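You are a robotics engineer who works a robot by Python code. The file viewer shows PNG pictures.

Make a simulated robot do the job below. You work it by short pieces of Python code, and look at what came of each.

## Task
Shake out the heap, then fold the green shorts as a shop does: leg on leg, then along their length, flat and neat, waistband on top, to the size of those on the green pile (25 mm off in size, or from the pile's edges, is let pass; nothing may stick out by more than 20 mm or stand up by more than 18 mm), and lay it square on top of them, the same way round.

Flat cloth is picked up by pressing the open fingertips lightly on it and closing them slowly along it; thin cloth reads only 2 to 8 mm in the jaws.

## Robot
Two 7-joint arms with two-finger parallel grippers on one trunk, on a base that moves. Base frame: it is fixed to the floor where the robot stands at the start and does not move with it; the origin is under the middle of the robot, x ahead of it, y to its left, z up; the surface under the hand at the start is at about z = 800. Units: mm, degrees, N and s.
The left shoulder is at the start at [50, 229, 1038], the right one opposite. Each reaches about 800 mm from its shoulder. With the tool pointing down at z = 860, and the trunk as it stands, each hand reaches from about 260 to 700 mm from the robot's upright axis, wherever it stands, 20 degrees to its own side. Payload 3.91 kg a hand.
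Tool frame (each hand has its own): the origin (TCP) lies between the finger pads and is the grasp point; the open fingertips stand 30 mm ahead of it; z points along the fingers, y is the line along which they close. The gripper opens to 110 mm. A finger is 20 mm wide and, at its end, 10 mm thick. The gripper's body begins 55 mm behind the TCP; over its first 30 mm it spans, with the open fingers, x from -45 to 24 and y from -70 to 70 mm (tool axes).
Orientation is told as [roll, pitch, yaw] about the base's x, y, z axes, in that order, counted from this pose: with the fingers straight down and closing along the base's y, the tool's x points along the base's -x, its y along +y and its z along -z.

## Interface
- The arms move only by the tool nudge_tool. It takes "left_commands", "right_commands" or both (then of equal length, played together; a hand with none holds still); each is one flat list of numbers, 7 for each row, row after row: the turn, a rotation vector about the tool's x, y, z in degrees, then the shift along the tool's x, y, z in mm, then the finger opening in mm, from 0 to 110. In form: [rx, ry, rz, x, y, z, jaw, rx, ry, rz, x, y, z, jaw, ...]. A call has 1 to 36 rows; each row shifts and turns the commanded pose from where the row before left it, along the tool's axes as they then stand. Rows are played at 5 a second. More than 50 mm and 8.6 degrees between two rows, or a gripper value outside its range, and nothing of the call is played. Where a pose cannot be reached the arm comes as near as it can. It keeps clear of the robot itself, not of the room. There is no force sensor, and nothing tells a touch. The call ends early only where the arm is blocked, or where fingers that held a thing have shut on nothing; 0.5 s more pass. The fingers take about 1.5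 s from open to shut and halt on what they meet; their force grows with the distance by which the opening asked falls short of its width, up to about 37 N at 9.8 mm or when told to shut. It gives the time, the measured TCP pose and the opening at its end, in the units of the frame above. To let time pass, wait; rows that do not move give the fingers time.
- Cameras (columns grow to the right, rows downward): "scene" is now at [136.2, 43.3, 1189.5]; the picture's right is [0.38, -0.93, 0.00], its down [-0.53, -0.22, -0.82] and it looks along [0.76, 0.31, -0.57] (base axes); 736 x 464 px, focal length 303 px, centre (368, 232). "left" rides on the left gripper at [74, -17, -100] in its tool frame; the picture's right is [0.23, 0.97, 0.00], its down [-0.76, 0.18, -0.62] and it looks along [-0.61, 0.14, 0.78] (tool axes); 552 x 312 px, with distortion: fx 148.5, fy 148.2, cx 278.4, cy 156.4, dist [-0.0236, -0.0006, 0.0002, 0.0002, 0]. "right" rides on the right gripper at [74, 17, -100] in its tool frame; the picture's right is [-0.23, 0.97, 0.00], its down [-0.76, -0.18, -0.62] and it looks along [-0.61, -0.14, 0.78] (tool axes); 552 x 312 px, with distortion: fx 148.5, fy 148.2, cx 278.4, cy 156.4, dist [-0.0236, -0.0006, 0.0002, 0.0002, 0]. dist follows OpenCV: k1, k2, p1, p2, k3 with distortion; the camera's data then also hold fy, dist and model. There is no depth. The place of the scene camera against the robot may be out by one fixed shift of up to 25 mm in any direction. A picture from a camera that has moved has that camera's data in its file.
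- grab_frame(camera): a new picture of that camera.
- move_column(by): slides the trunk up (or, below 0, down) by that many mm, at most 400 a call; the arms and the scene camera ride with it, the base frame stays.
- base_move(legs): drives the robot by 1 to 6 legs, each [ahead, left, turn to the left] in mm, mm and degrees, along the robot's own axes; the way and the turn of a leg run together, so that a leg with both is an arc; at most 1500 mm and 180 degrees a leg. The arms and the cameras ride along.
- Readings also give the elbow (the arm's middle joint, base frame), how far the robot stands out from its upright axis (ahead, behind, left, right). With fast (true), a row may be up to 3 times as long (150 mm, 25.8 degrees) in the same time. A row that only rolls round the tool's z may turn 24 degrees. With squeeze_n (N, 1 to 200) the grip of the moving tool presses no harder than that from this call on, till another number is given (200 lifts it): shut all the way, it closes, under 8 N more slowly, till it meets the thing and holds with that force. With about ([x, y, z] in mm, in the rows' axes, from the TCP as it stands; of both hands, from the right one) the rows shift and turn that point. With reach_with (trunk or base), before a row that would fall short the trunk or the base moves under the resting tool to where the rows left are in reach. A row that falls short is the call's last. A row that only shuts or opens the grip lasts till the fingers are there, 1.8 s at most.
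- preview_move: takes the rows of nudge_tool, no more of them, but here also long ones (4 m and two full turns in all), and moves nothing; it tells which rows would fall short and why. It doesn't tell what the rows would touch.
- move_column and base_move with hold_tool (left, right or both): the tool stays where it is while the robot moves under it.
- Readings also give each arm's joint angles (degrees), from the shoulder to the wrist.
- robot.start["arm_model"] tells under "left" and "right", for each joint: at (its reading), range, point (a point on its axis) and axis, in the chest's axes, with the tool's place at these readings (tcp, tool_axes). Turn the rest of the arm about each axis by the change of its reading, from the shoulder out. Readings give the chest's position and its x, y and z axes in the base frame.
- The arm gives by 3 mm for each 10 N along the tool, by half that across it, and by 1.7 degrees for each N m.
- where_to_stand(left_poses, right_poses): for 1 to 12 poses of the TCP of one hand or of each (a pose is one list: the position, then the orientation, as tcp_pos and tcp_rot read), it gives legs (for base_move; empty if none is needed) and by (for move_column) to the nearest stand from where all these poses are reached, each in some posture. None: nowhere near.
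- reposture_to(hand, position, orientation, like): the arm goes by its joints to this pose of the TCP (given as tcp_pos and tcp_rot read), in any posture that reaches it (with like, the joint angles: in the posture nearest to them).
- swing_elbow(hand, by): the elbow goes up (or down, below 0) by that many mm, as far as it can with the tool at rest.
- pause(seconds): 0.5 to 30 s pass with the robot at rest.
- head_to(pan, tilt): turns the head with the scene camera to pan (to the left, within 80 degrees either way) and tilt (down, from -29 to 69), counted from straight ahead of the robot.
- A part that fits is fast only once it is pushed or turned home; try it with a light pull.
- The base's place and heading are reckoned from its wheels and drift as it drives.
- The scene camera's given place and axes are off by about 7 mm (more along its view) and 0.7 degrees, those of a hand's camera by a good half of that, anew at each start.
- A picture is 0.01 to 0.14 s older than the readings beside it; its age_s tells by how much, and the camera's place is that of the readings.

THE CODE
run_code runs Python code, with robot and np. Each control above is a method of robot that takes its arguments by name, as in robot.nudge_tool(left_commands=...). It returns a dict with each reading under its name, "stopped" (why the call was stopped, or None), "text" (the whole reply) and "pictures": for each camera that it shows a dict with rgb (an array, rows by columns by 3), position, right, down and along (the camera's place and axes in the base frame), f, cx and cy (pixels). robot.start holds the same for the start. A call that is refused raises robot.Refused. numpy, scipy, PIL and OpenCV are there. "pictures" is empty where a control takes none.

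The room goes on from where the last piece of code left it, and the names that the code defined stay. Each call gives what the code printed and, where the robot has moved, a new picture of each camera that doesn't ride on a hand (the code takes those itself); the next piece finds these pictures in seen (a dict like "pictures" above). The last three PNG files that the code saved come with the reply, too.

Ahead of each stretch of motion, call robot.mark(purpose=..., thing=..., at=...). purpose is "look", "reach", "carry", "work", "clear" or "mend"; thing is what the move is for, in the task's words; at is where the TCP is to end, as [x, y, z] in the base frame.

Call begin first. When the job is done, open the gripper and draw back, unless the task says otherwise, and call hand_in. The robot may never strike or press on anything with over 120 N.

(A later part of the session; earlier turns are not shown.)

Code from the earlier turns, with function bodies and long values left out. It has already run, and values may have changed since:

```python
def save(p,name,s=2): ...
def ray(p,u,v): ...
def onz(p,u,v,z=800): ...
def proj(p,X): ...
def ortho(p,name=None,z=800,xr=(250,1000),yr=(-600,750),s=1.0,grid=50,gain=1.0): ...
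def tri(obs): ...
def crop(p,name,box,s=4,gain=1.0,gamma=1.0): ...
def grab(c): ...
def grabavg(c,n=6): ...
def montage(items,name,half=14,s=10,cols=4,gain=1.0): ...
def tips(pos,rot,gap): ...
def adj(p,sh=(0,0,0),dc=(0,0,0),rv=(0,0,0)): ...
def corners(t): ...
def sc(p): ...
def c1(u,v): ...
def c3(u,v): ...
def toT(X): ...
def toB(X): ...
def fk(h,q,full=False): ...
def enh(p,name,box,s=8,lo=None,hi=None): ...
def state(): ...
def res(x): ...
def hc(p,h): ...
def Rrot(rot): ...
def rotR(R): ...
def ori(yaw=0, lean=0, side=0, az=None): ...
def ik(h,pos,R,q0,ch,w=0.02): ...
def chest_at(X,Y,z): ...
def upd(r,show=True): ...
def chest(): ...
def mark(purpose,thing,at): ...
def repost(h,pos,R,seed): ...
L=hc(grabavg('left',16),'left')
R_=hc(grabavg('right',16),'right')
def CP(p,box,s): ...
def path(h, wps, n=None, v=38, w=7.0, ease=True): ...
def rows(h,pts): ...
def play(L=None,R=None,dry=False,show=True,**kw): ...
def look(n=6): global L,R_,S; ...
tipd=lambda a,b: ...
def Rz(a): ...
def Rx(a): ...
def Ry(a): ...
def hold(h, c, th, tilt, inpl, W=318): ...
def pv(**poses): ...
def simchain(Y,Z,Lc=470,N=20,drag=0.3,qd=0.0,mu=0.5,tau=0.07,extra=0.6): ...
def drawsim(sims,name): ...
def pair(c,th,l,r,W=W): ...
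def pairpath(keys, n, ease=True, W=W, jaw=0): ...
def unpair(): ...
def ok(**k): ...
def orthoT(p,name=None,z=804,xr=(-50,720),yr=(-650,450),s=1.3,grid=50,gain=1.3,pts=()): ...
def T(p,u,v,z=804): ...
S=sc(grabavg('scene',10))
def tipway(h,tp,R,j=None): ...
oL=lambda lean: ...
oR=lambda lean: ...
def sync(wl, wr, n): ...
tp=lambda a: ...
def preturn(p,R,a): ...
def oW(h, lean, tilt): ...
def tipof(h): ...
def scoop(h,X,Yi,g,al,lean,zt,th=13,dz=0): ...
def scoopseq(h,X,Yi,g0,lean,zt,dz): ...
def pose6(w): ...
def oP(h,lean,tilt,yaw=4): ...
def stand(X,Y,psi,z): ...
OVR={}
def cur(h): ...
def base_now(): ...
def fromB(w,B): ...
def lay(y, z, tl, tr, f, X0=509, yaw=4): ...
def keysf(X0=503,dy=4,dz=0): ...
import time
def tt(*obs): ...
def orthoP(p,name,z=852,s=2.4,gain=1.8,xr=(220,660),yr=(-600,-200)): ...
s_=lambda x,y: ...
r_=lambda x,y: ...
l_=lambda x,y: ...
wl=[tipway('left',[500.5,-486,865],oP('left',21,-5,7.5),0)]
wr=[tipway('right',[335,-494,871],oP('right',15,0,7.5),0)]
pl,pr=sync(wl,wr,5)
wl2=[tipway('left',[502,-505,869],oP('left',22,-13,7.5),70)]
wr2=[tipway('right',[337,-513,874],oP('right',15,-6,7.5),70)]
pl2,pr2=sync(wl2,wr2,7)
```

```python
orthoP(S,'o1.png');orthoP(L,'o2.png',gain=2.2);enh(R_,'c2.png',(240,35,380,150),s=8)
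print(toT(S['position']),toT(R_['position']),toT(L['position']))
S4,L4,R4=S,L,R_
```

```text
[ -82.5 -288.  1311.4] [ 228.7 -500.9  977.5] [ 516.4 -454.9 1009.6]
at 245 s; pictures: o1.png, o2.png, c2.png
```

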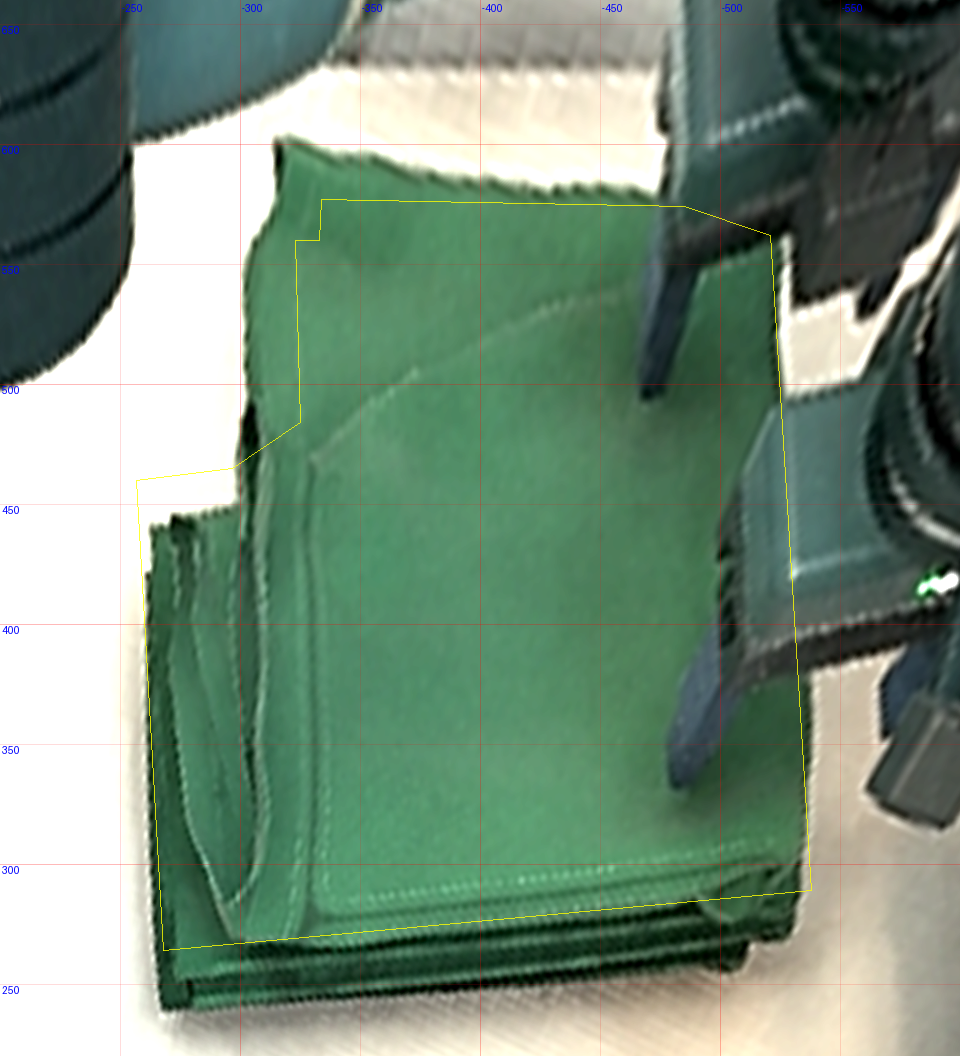

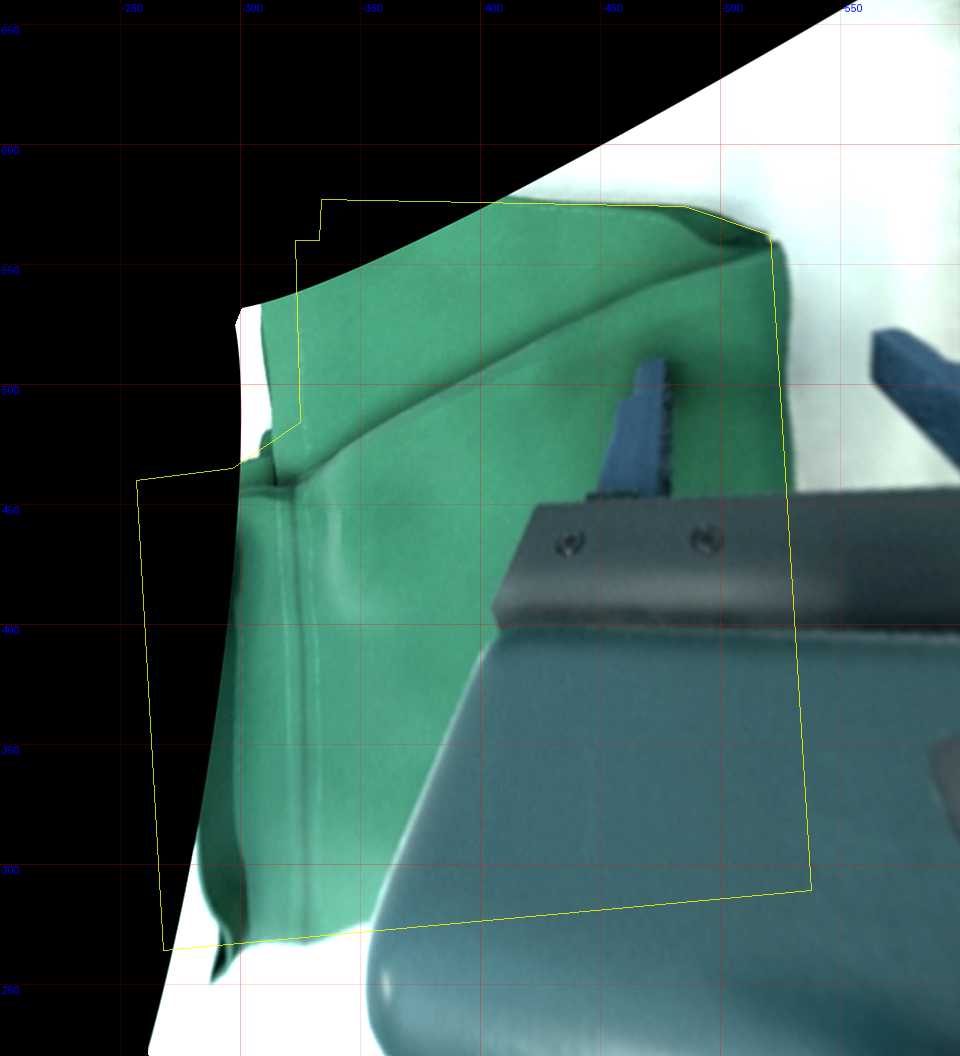

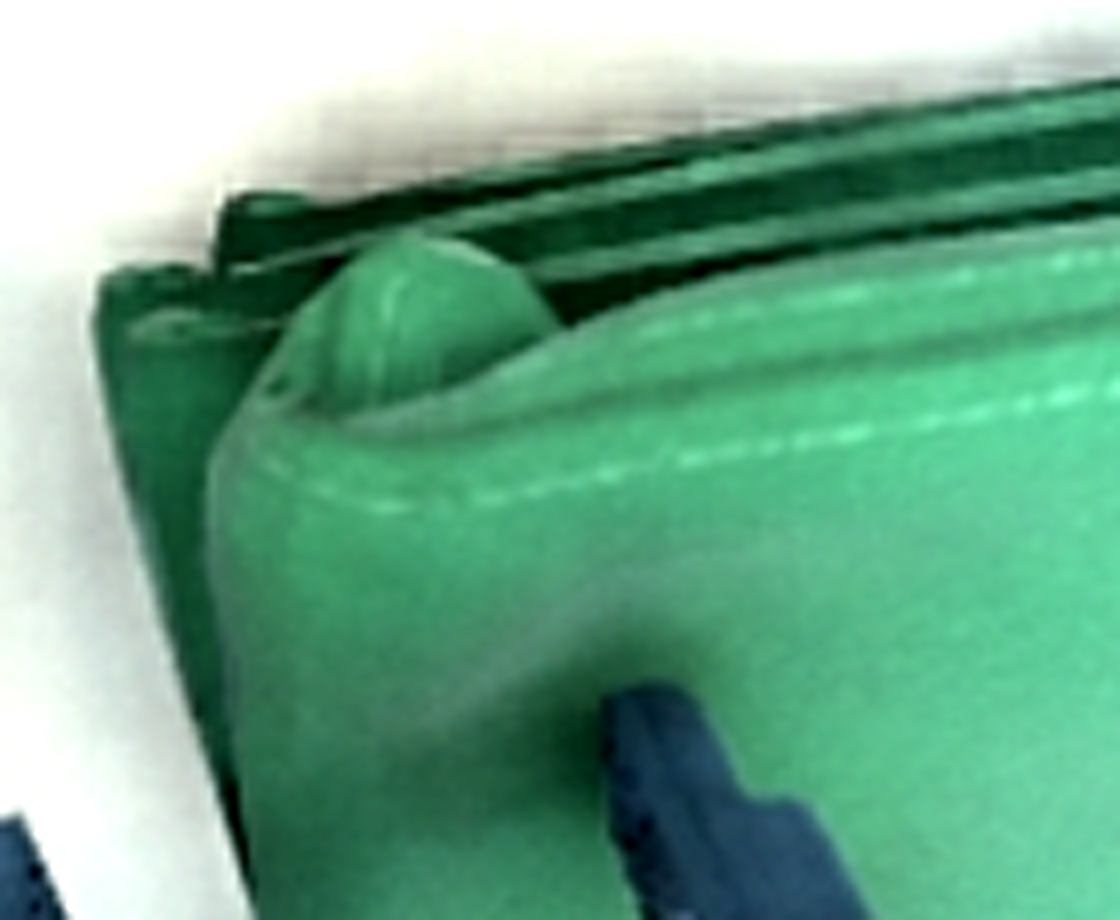

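```python
wl=[tipway('left',[490,-470,892],oP('left',20,-15,7.5),55),tipway('left',[437,-345,880],oP('left',12,-20,6),0)]
wr=[tipway('right',[326,-478,896],oP('right',15,-9,7.5),55),tipway('right',[284,-348,884],oP('right',14,-18,6),0)]
pl,pr=sync(wl,wr,10)
if ok(L=pl,R=pr):
    mark('reach','waistband of the green shorts',wl[-1][0])
    play(L=pl,R=pr)
    look(6)
    enh(S,'c1.png',(225,160,415,330),s=6);save(L,'l.png',2.4);save(R_,'r.png',2.4)
    S5,L5,R5=S,L,R_
    print(toT(S['position']),toT(R_['position']),toT(L['position']))
```

```text
left T [ 429.6 -335.6  906.3] z [0.24, -0.31, -0.92] y [0.1, -0.93, 0.35] gap 0.0 q [75, 54, -86, 91, 71, -61, -94] elb [ 288.    5. 1124.]
right T [ 275.3 -338.6  911.4] z [0.28, -0.27, -0.92] y [-0.1, 0.95, -0.31] gap 0.0 q [74, -21, -89, 63, 52, -89, 38] elb [  -0. -488. 1098.]
t 248.0 chest [-191.7 -213.  1173.3] head [12.0, 41.9] out [600.0, 300.0, 530.0, 300.0]
[ -82.3 -288.1 1311.8] [ 175.  -309.2  981.5] [ 474.8 -276.3 1007.5]
at 248 s; pictures: scene, c1.png, l.png, r.png
```

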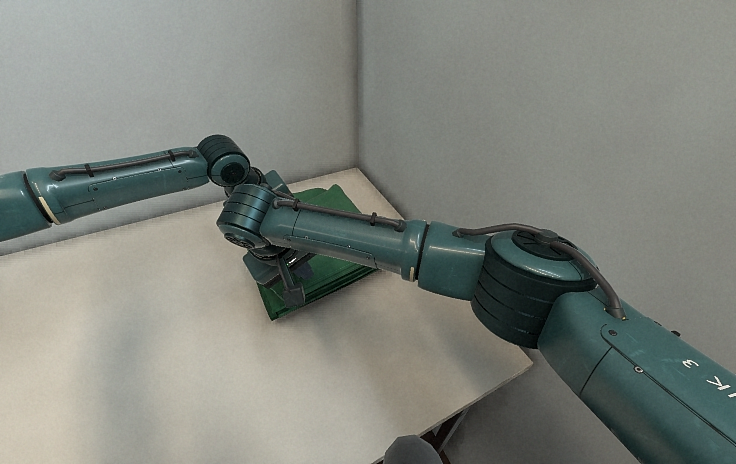

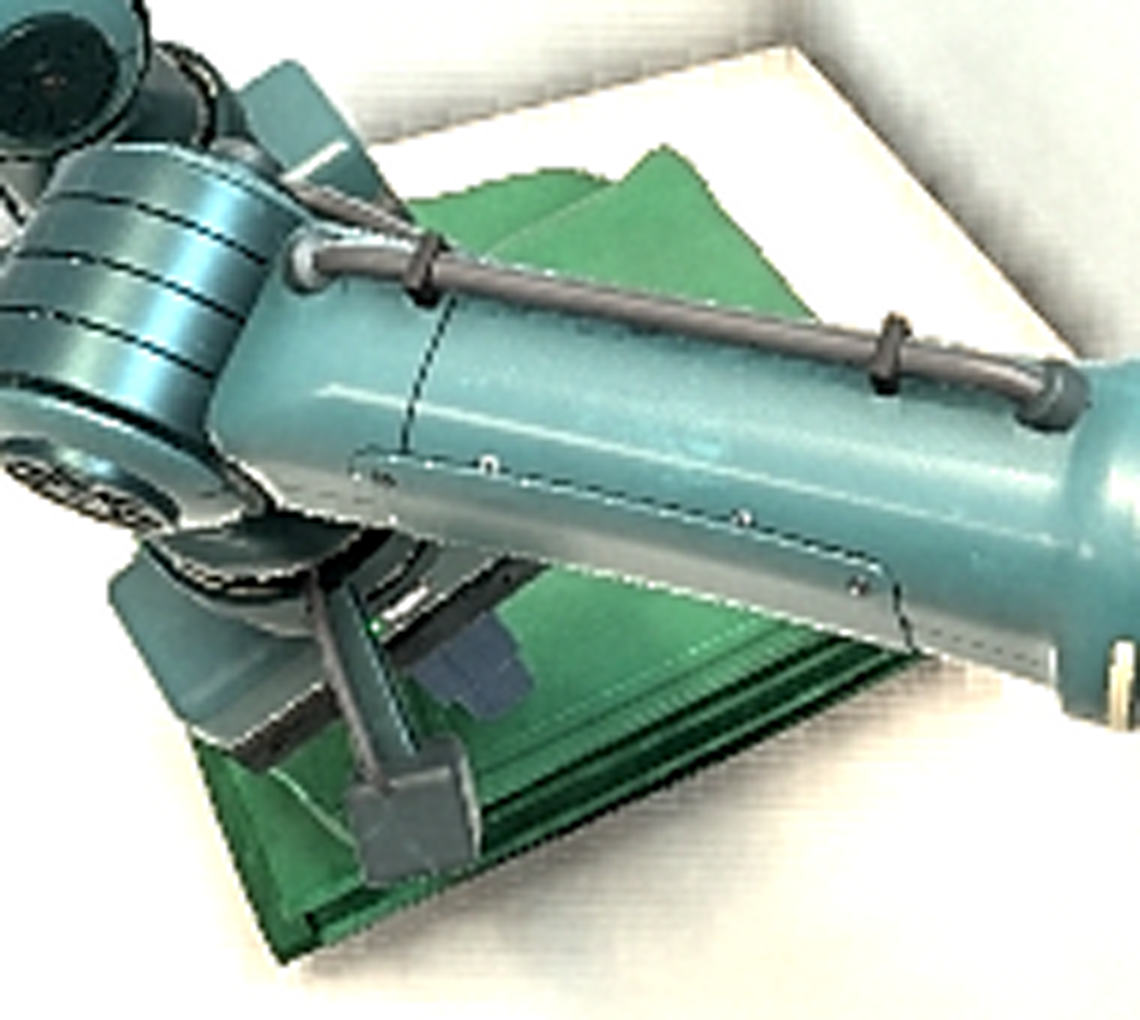

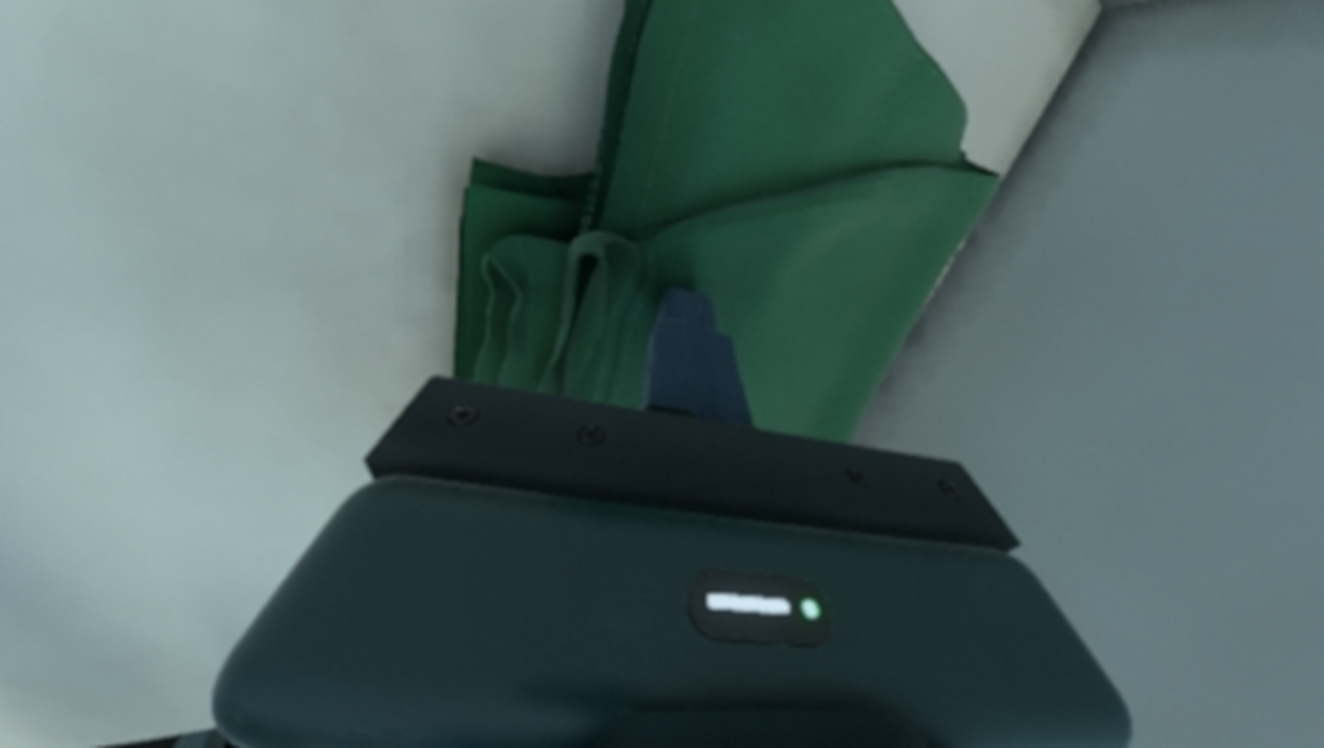

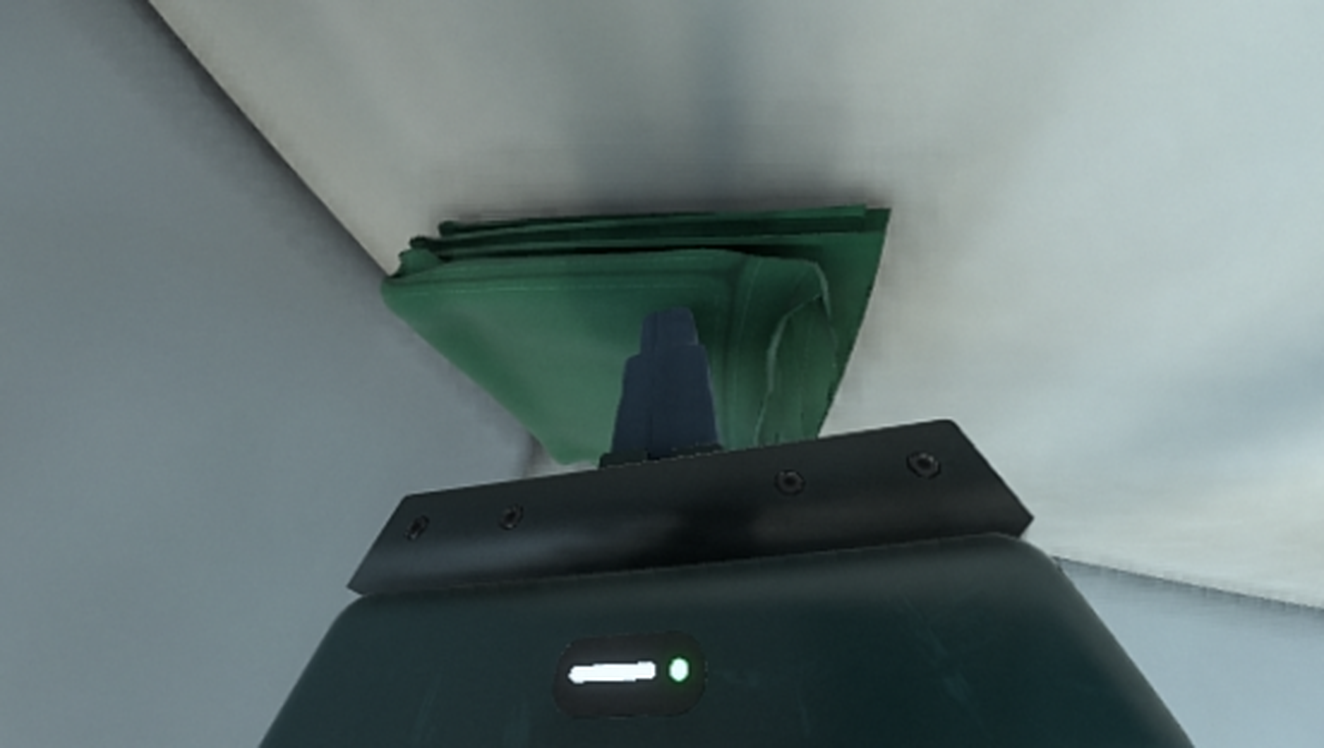

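```python
enh(L,'c1.png',(180,0,430,190),s=5)
enh(R_,'c2.png',(150,75,380,200),s=6)
orthoP(L,'o2.png',z=855,gain=2.2)
```

```text
at 248 s; pictures: c1.png, c2.png, o2.png
```

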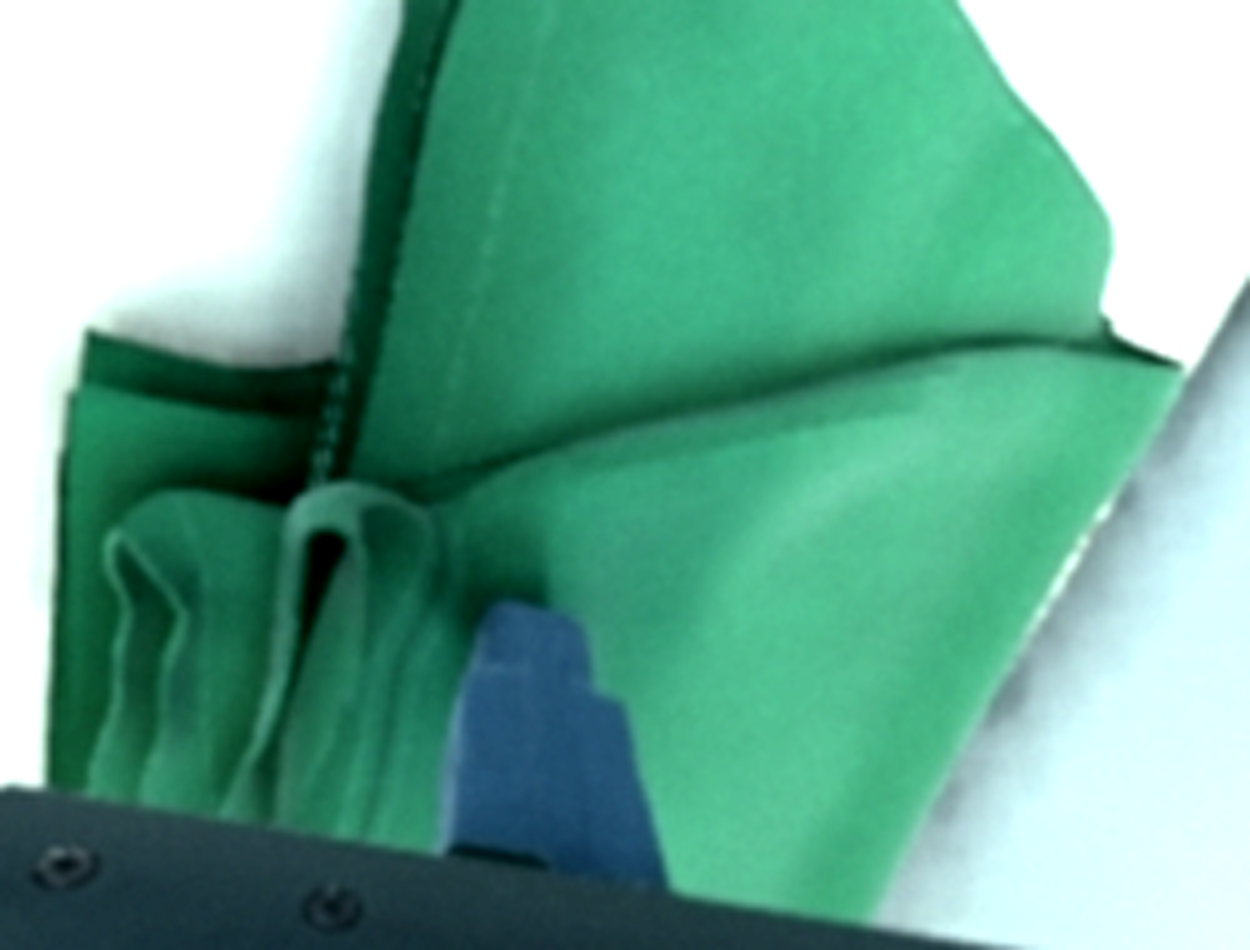

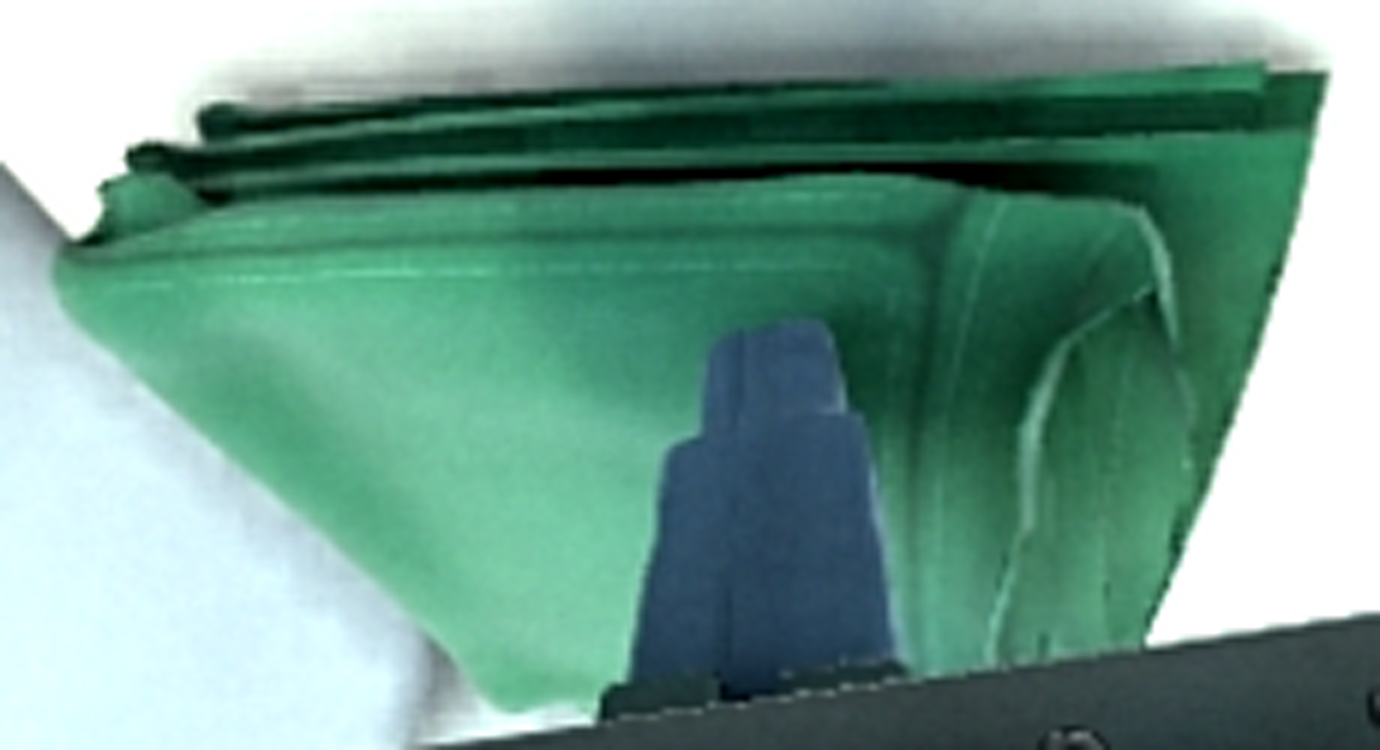

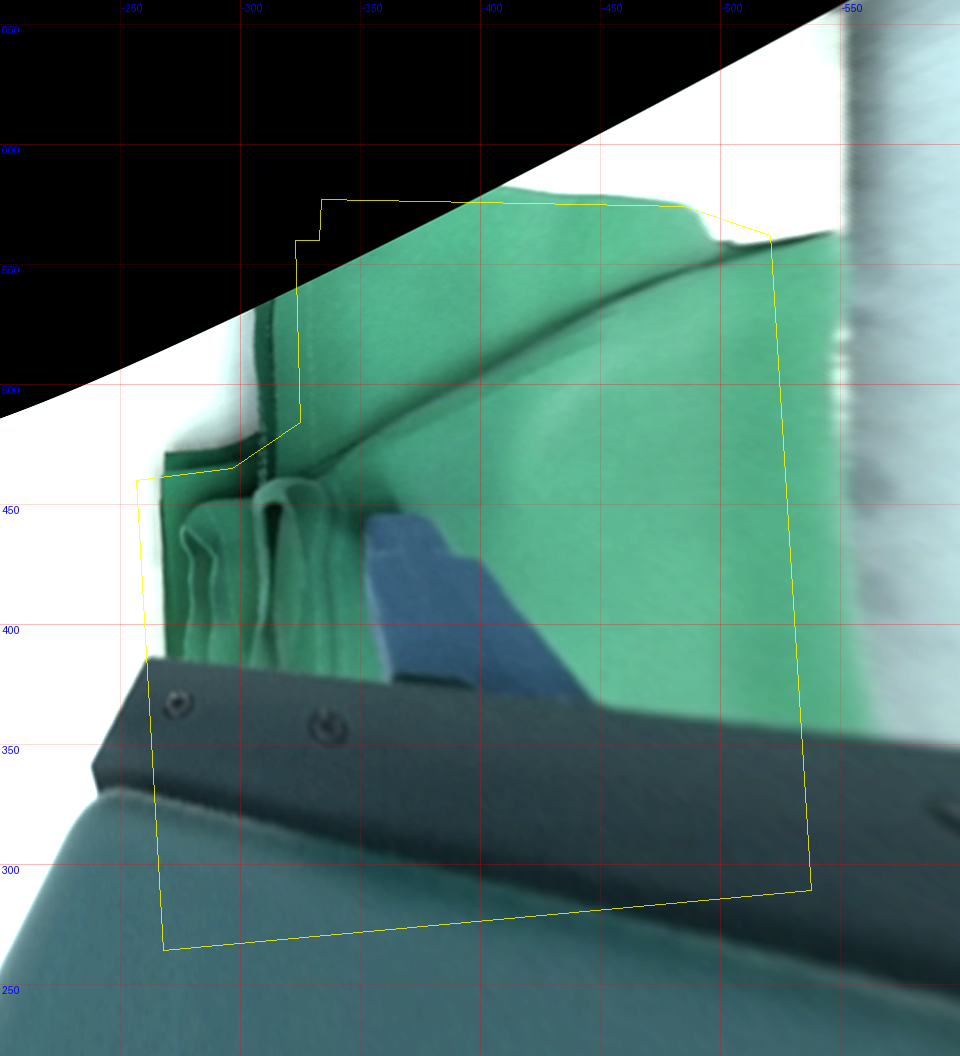

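```python
s4=lambda x,y:(S4,235+x/6-0.5,170+y/6-0.5)
r5=lambda x,y:(R5,150+x/6-0.5,75+y/6-0.5)
l5=lambda x,y:(L5,180+x/5-0.5,y/5-0.5)
l4=lambda x,y:(L4,x/2-0.5,y/2-0.5)
r4=lambda x,y:(R4,x/2-0.5,y/2-0.5)
print('pile top corner',tt(s4(228,860),r5(1305,128)))
print('seam cross',tt(s4(385,718),r5(930,243)))
print('near corner',tt(s4(272,755),r5(1155,290)))
print('near bend',tt(s4(295,783),r5(1140,208)))
print('far seam',tt(l4(78,236),l5(440,503)))
print('far fold corner',tt(l4(612,172),l5(1182,368)))
print('pile far wb corner',tt(s4(75,458),l5(78,385)))
print('lower pair far corner',tt(s4(100,445),l5(112,530)))
print('upper pair far corner',tt(s4(160,340),l5(320,505)), tt(r4(864,398),l5(320,505)))
print('crotch',tt(r4(580,130),r5(140,175)))
print('loop top',tt((R4,240+300/8,35+480/8),r5(70,280)))
```

```text
pile top corner (array([ 258., -272.,  847.]), array([1.6, 1.6]))
seam cross (array([ 295., -329.,  835.]), array([1.3, 1.3]))
near corner (array([ 250., -294.,  894.]), array([1.2, 1.2]))
near bend (array([ 248., -297.,  882.]), array([1.2, 1.2]))
far seam (array([ 462., -332.,  862.]), array([0.7, 0.7]))
far fold corner (array([ 552., -514.,  873.]), array([0.1, 0.1]))
pile far wb corner (array([ 461., -265.,  832.]), array([1.6, 1.6]))
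lower pair far corner (array([ 441., -275.,  853.]), array([0.9, 0.9]))
upper pair far corner (array([ 458., -305.,  877.]), array([0.6, 0.6])) (array([ 458., -300.,  893.]), array([3.1, 3.1]))
crotch (array([ 278., -504.,  853.]), array([1.3, 1.3]))
loop top (array([ 288., -512.,  879.]), array([1.3, 1.3]))
at 248 s; pictures: none, as the robot has not moved
```

```python
RLb=oP('left',12,-20,6);RRb=oP('right',12,-18,6)
def bl(x,yc,zc,R=RLb): return tipway('left',[x,yc-9,zc+5.5-3],R,0)
def br(x,yc,zc,R=RRb): return tipway('right',[x,yc-9,zc+5.5+2.5],R,0)
wl=[bl(438,-318,867),bl(437,-298,858),bl(436,-286,850),bl(436,-282,845)]
wr=[br(282,-320,866),br(281,-304,857),br(280,-294,851),br(280,-289,847)]
pl,pr=sync(wl,wr,10)
if ok(L=pl,R=pr):
    mark('work','waistband of the green shorts',wl[-1][0])
    play(L=pl,R=pr)
    OVR['left']=pl[-1][:2];OVR['right']=pr[-1][:2]
    print('cmd',pl[-1][0],pr[-1][0])
    look(6)
    enh(L,'c1.png',(160,0,430,190),s=5)
    enh(R_,'c2.png',(130,70,380,200),s=5.5)
```

```text
right hand would fall short: row 3, 4, 5, 6, 7, 8, 9 (row 3: joint 2 at its end (1 is at the shoulder); short by 4.0 mm and 0.0 degrees; no clear posture reaches the last pose from here; it does with the base 71.0 mm ahead and 71.0 to the left; it does with the tool turned by [12.0, -7.0, 5.0] degrees about the base axes; with reach_with the robot looks for a place from which the rows are in reach)
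at 248 s; pictures: scene
```

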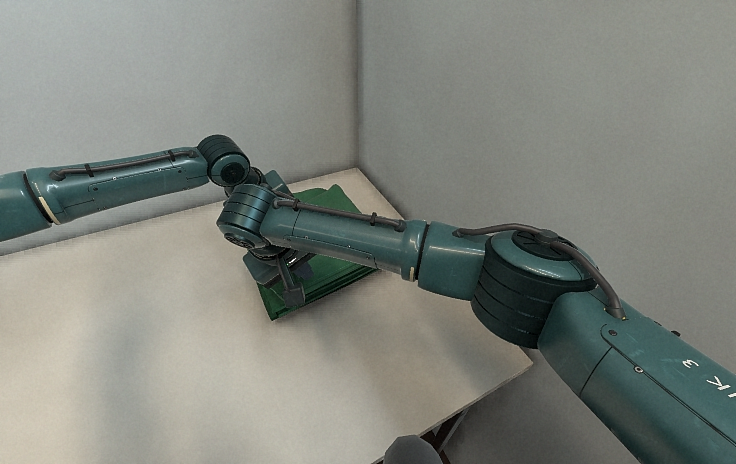

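```python
def cw(h,x,yc,zc,lean,tilt,yaw=6,j=0):
    # contact = lowest point of closed fingertip
    dz=10*abs(np.sin(np.radians(lean)))+10*abs(np.sin(np.radians(tilt)))
    dy=-9 if tilt<-2 else (9 if tilt>2 else 0)
    return tipway(h,[x,yc+dy,zc+dz+(-3 if h=='left' else 2.5)],oP(h,lean,tilt,yaw),j)
for tl,ln in[(-8,14),(-4,16),(0,16),(0,22),(4,16)]:
    wr=[cw('right',282,-320,866,14,-10),cw('right',281,-304,857,ln,tl),cw('right',280,-289,847,ln,tl),cw('right',280,-262,847,ln,tl)]
    print(tl,ln,ok(R=path('right',wr,14)))
```

```text
right hand would fall short: row 10, 11, 12, 13 (row 10: joint 2 at its end (1 is at the shoulder); short by 4.0 mm and 0.0 degrees; no clear posture reaches the last pose from here; it does with the base 71.0 mm ahead and 71.0 to the left; it does with the tool turned by [14.0, 3.0, 4.0] degrees about the base axes; with reach_with the robot looks for a place from which the rows are in reach)
-8 14 False
right hand would fall short: row 13 (row 13: joint 2 at its end (1 is at the shoulder); short by 5.0 mm and 0.0 degrees; no clear posture reaches the last pose from here; it does with the base 71.0 mm ahead and 71.0 to the left; it does with the tool turned by [14.0, 3.0, 4.0] degrees about the base axes; with reach_with the robot looks for a place from which the rows are in reach)
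-4 16 False
right hand would fall short: row 14 (row 14: joint 2 at its end (1 is at the shoulder); short by 4.0 mm and 0.0 degrees; the last pose is in reach with the trunk moved by -50.0 mm; with reach_with the robot looks for a place from which the rows are in reach)
0 16 False
0 22 True
4 16 True
at 248 s; pictures: scene
```

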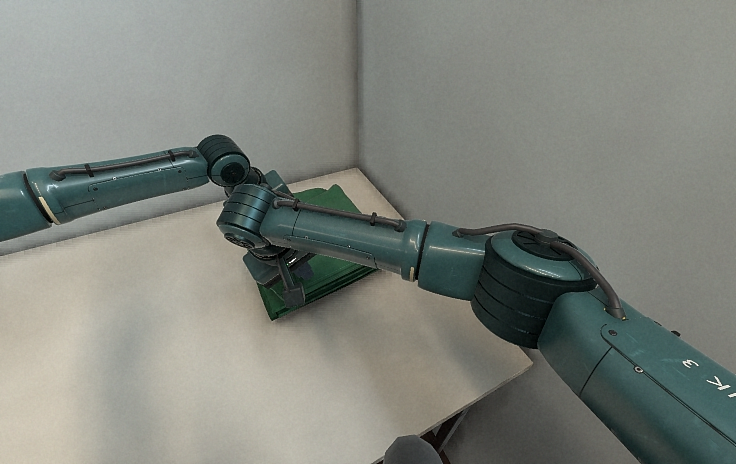

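```python
wl=[cw('left',438,-314,871,12,-20),cw('left',437,-296,862,12,-18),cw('left',436,-285,853,12,-14),cw('left',436,-281,845,12,-10)]
wr=[cw('right',288,-318,874,16,-8),cw('right',288,-304,866,18,-2),cw('right',288,-295,857,20,0),cw('right',288,-291,847,20,0)]
wr[0]=cw('right',288,-313,874,16,-8)
pl,pr=sync(wl,wr,10)
if ok(L=pl,R=pr):
    mark('work','waistband of the green shorts',wl[-1][0])
    play(L=pl,R=pr)
    OVR['left']=pl[-1][:2];OVR['right']=pr[-1][:2]
    print('cmd',pl[-1][0],pr[-1][0])
    look(6)
    enh(L,'c1.png',(160,0,430,190),s=5)
    enh(R_,'c2.png',(130,70,380,200),s=5.5)
```

```text
left T [ 429.1 -290.2  884.5] z [0.23, -0.17, -0.96] y [0.1, -0.98, 0.2] gap 0.0 q [74, 57, -88, 91, 70, -66, -96] elb [ 285.   19. 1124.]
right T [ 277.7 -293.7  886.9] z [0.34, 0.02, -0.94] y [-0.1, 1.0, -0.01] gap 0.0 q [68, -19, -86, 65, 52, -76, 40] elb [ -12. -496. 1065.]
t 250.3 chest [-193.8 -213.3 1173.6] head [12.0, 41.9] out [570.0, 300.0, 540.0, 300.0]
cmd [ 429.3 -285.6  874.7] [ 277.8 -292.1  881.1]
at 250 s; pictures: scene, c1.png, c2.png
```

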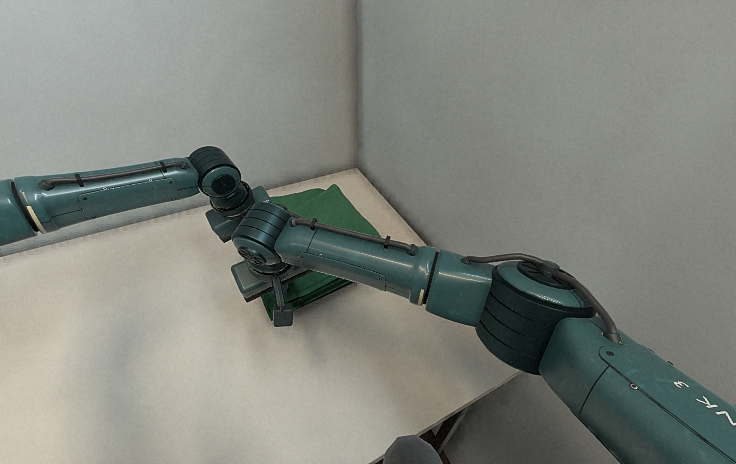

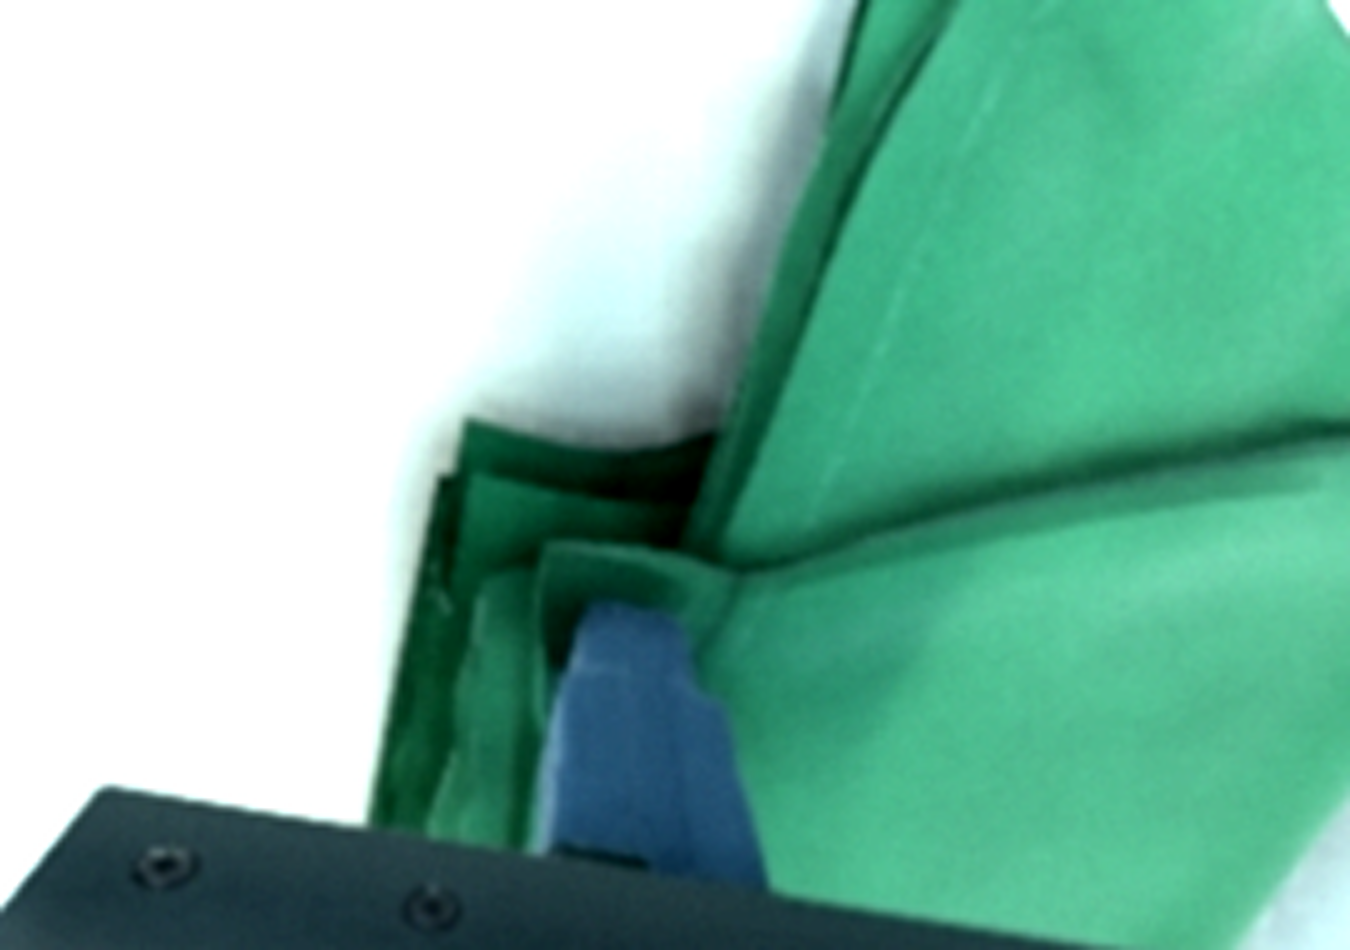

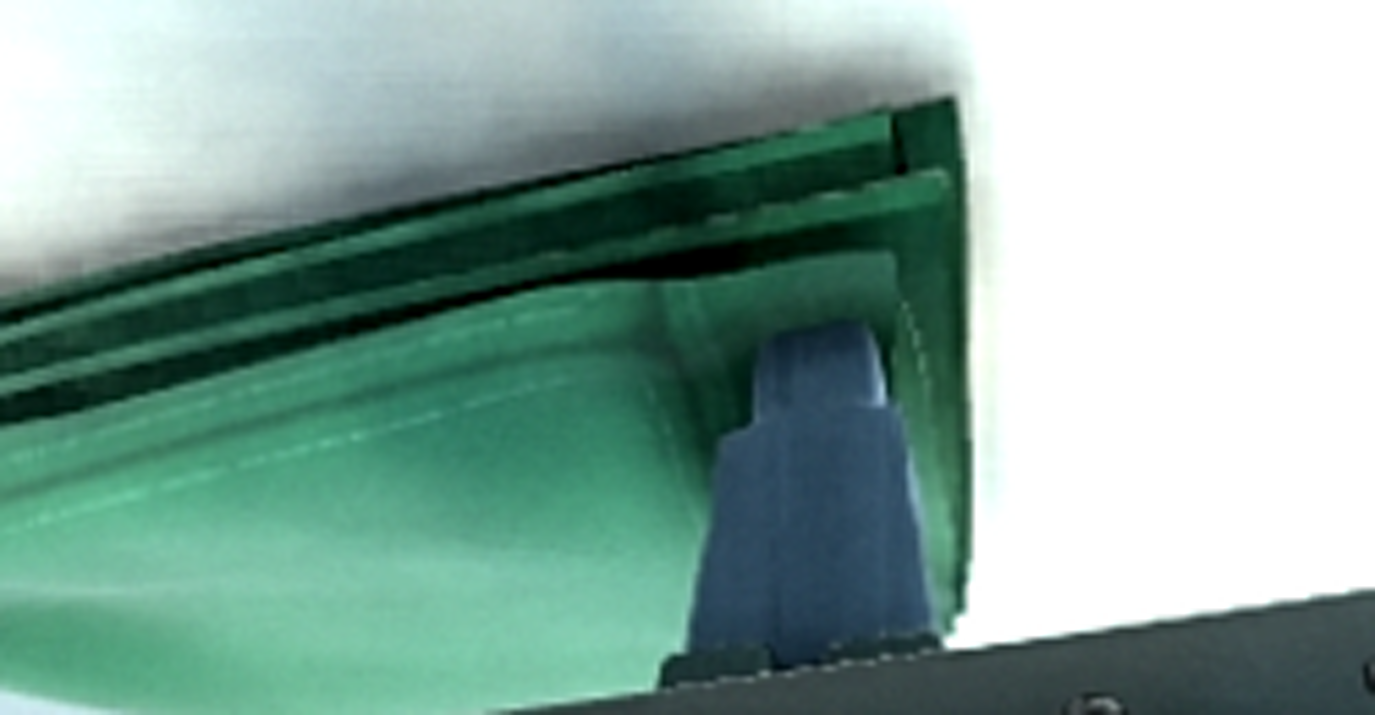

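```python
wl=[cw('left',436,-283,860,12,-10),cw('left',438,-296,890,12,-10)]
wr=[cw('right',288,-292,859,20,0),cw('right',290,-304,890,20,0)]
pl,pr=sync(wl,wr,6)
if ok(L=pl,R=pr):
    mark('clear','waistband of the green shorts',wl[-1][0])
    play(L=pl,R=pr);OVR.clear()
    time.sleep(0.5);look(6)
    enh(L,'c1.png',(160,0,430,190),s=5)
    enh(R_,'c2.png',(130,70,380,200),s=5.5)
    S6,L6,R6=S,L,R_
```

```text
left T [ 430.9 -300.9  919.7] z [0.23, -0.15, -0.96] y [0.1, -0.98, 0.18] gap 0.0 q [78, 55, -86, 91, 72, -72, -96] elb [ 288.   11. 1134.]
right T [ 280.5 -305.   924.7] z [0.34, 0.03, -0.94] y [-0.1, 1.0, -0.0] gap 0.0 q [71, -17, -82, 69, 55, -80, 40] elb [ -10. -509. 1081.]
t 251.9 chest [-191.7 -213.  1173.2] head [12.0, 41.9] out [580.0, 300.0, 530.0, 300.0]
at 252 s; pictures: scene, c1.png, c2.png
```

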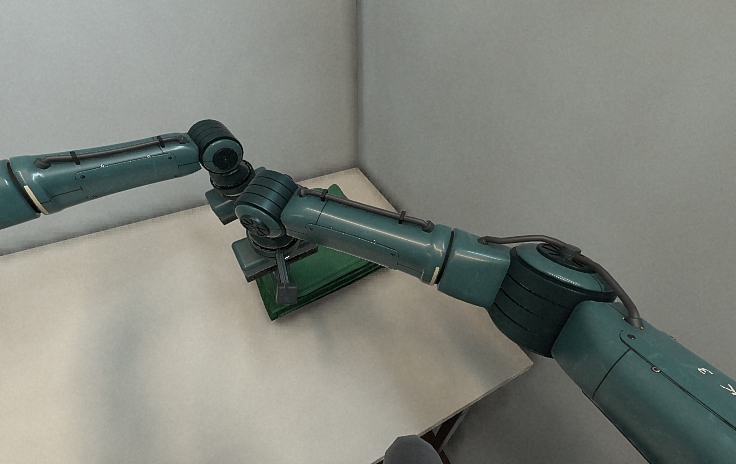

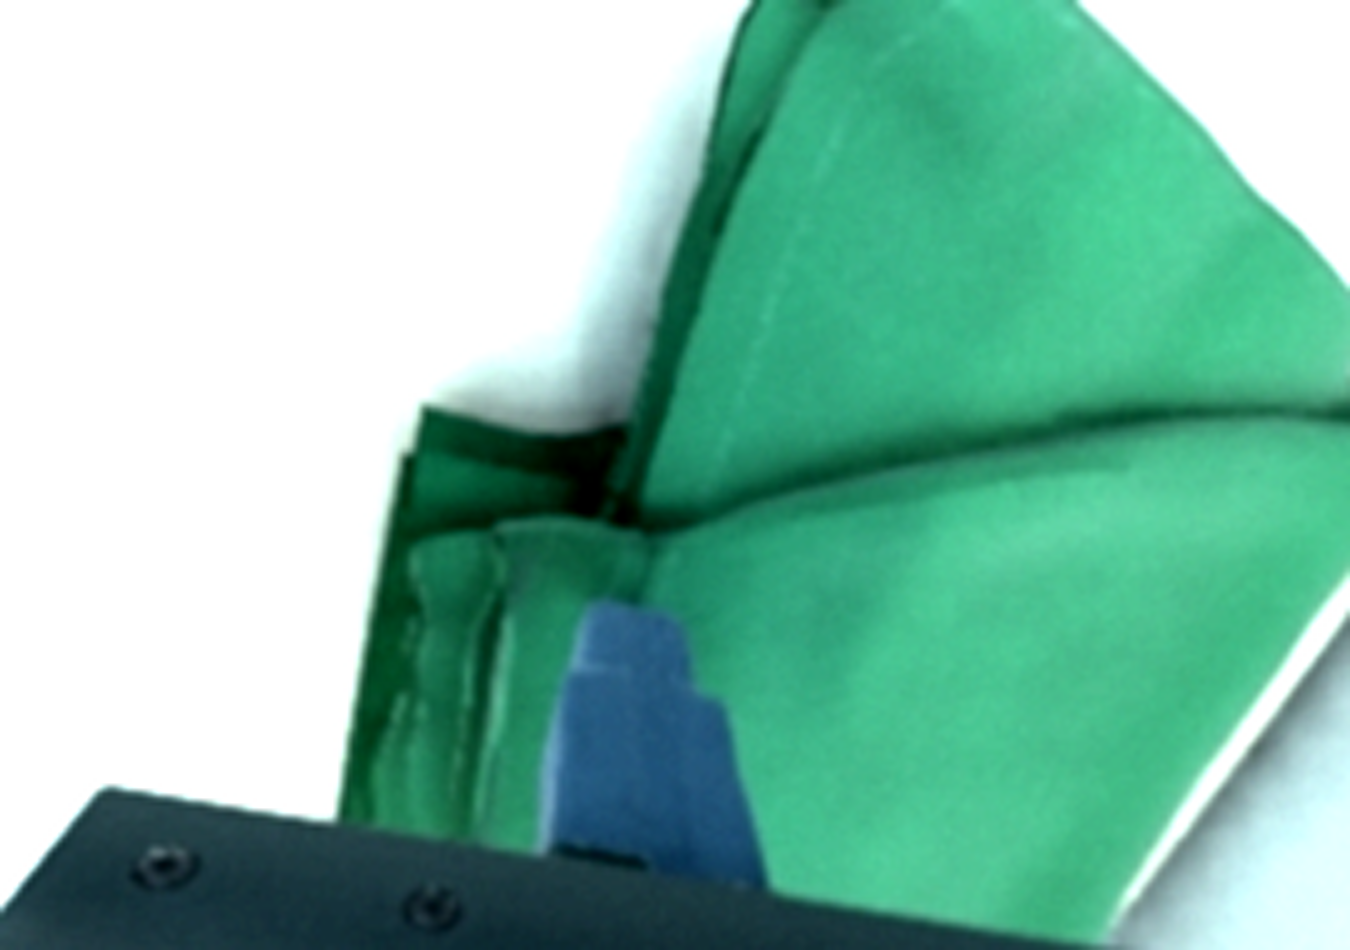

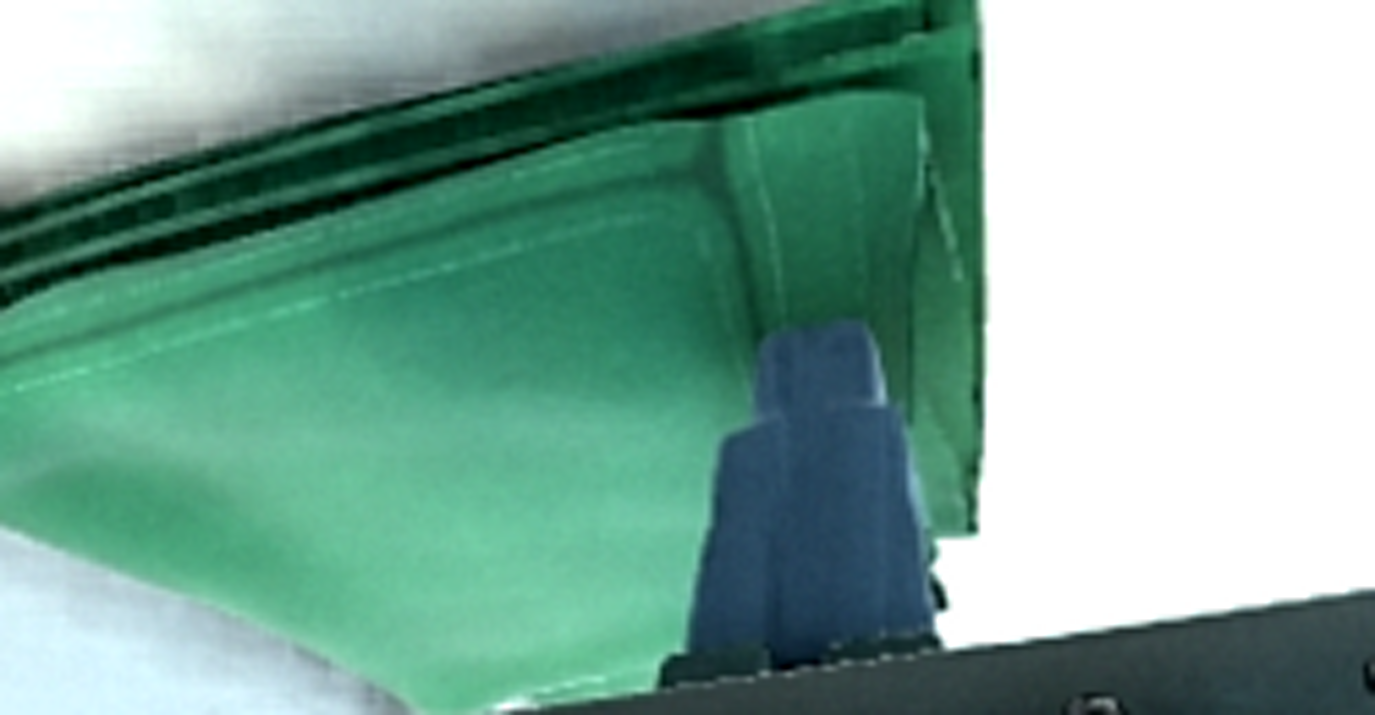

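```python
orthoP(L,'o2.png',z=860,gain=2.2);orthoP(R_,'o3.png',z=860,gain=2.0);save(L,'l.png',2.4)
print(toT(R_['position']),toT(L['position']))
```

```text
[ 174.6 -299.1  993.4] [ 478.2 -259.4 1029. ]
at 252 s; pictures: o2.png, o3.png, l.png
```

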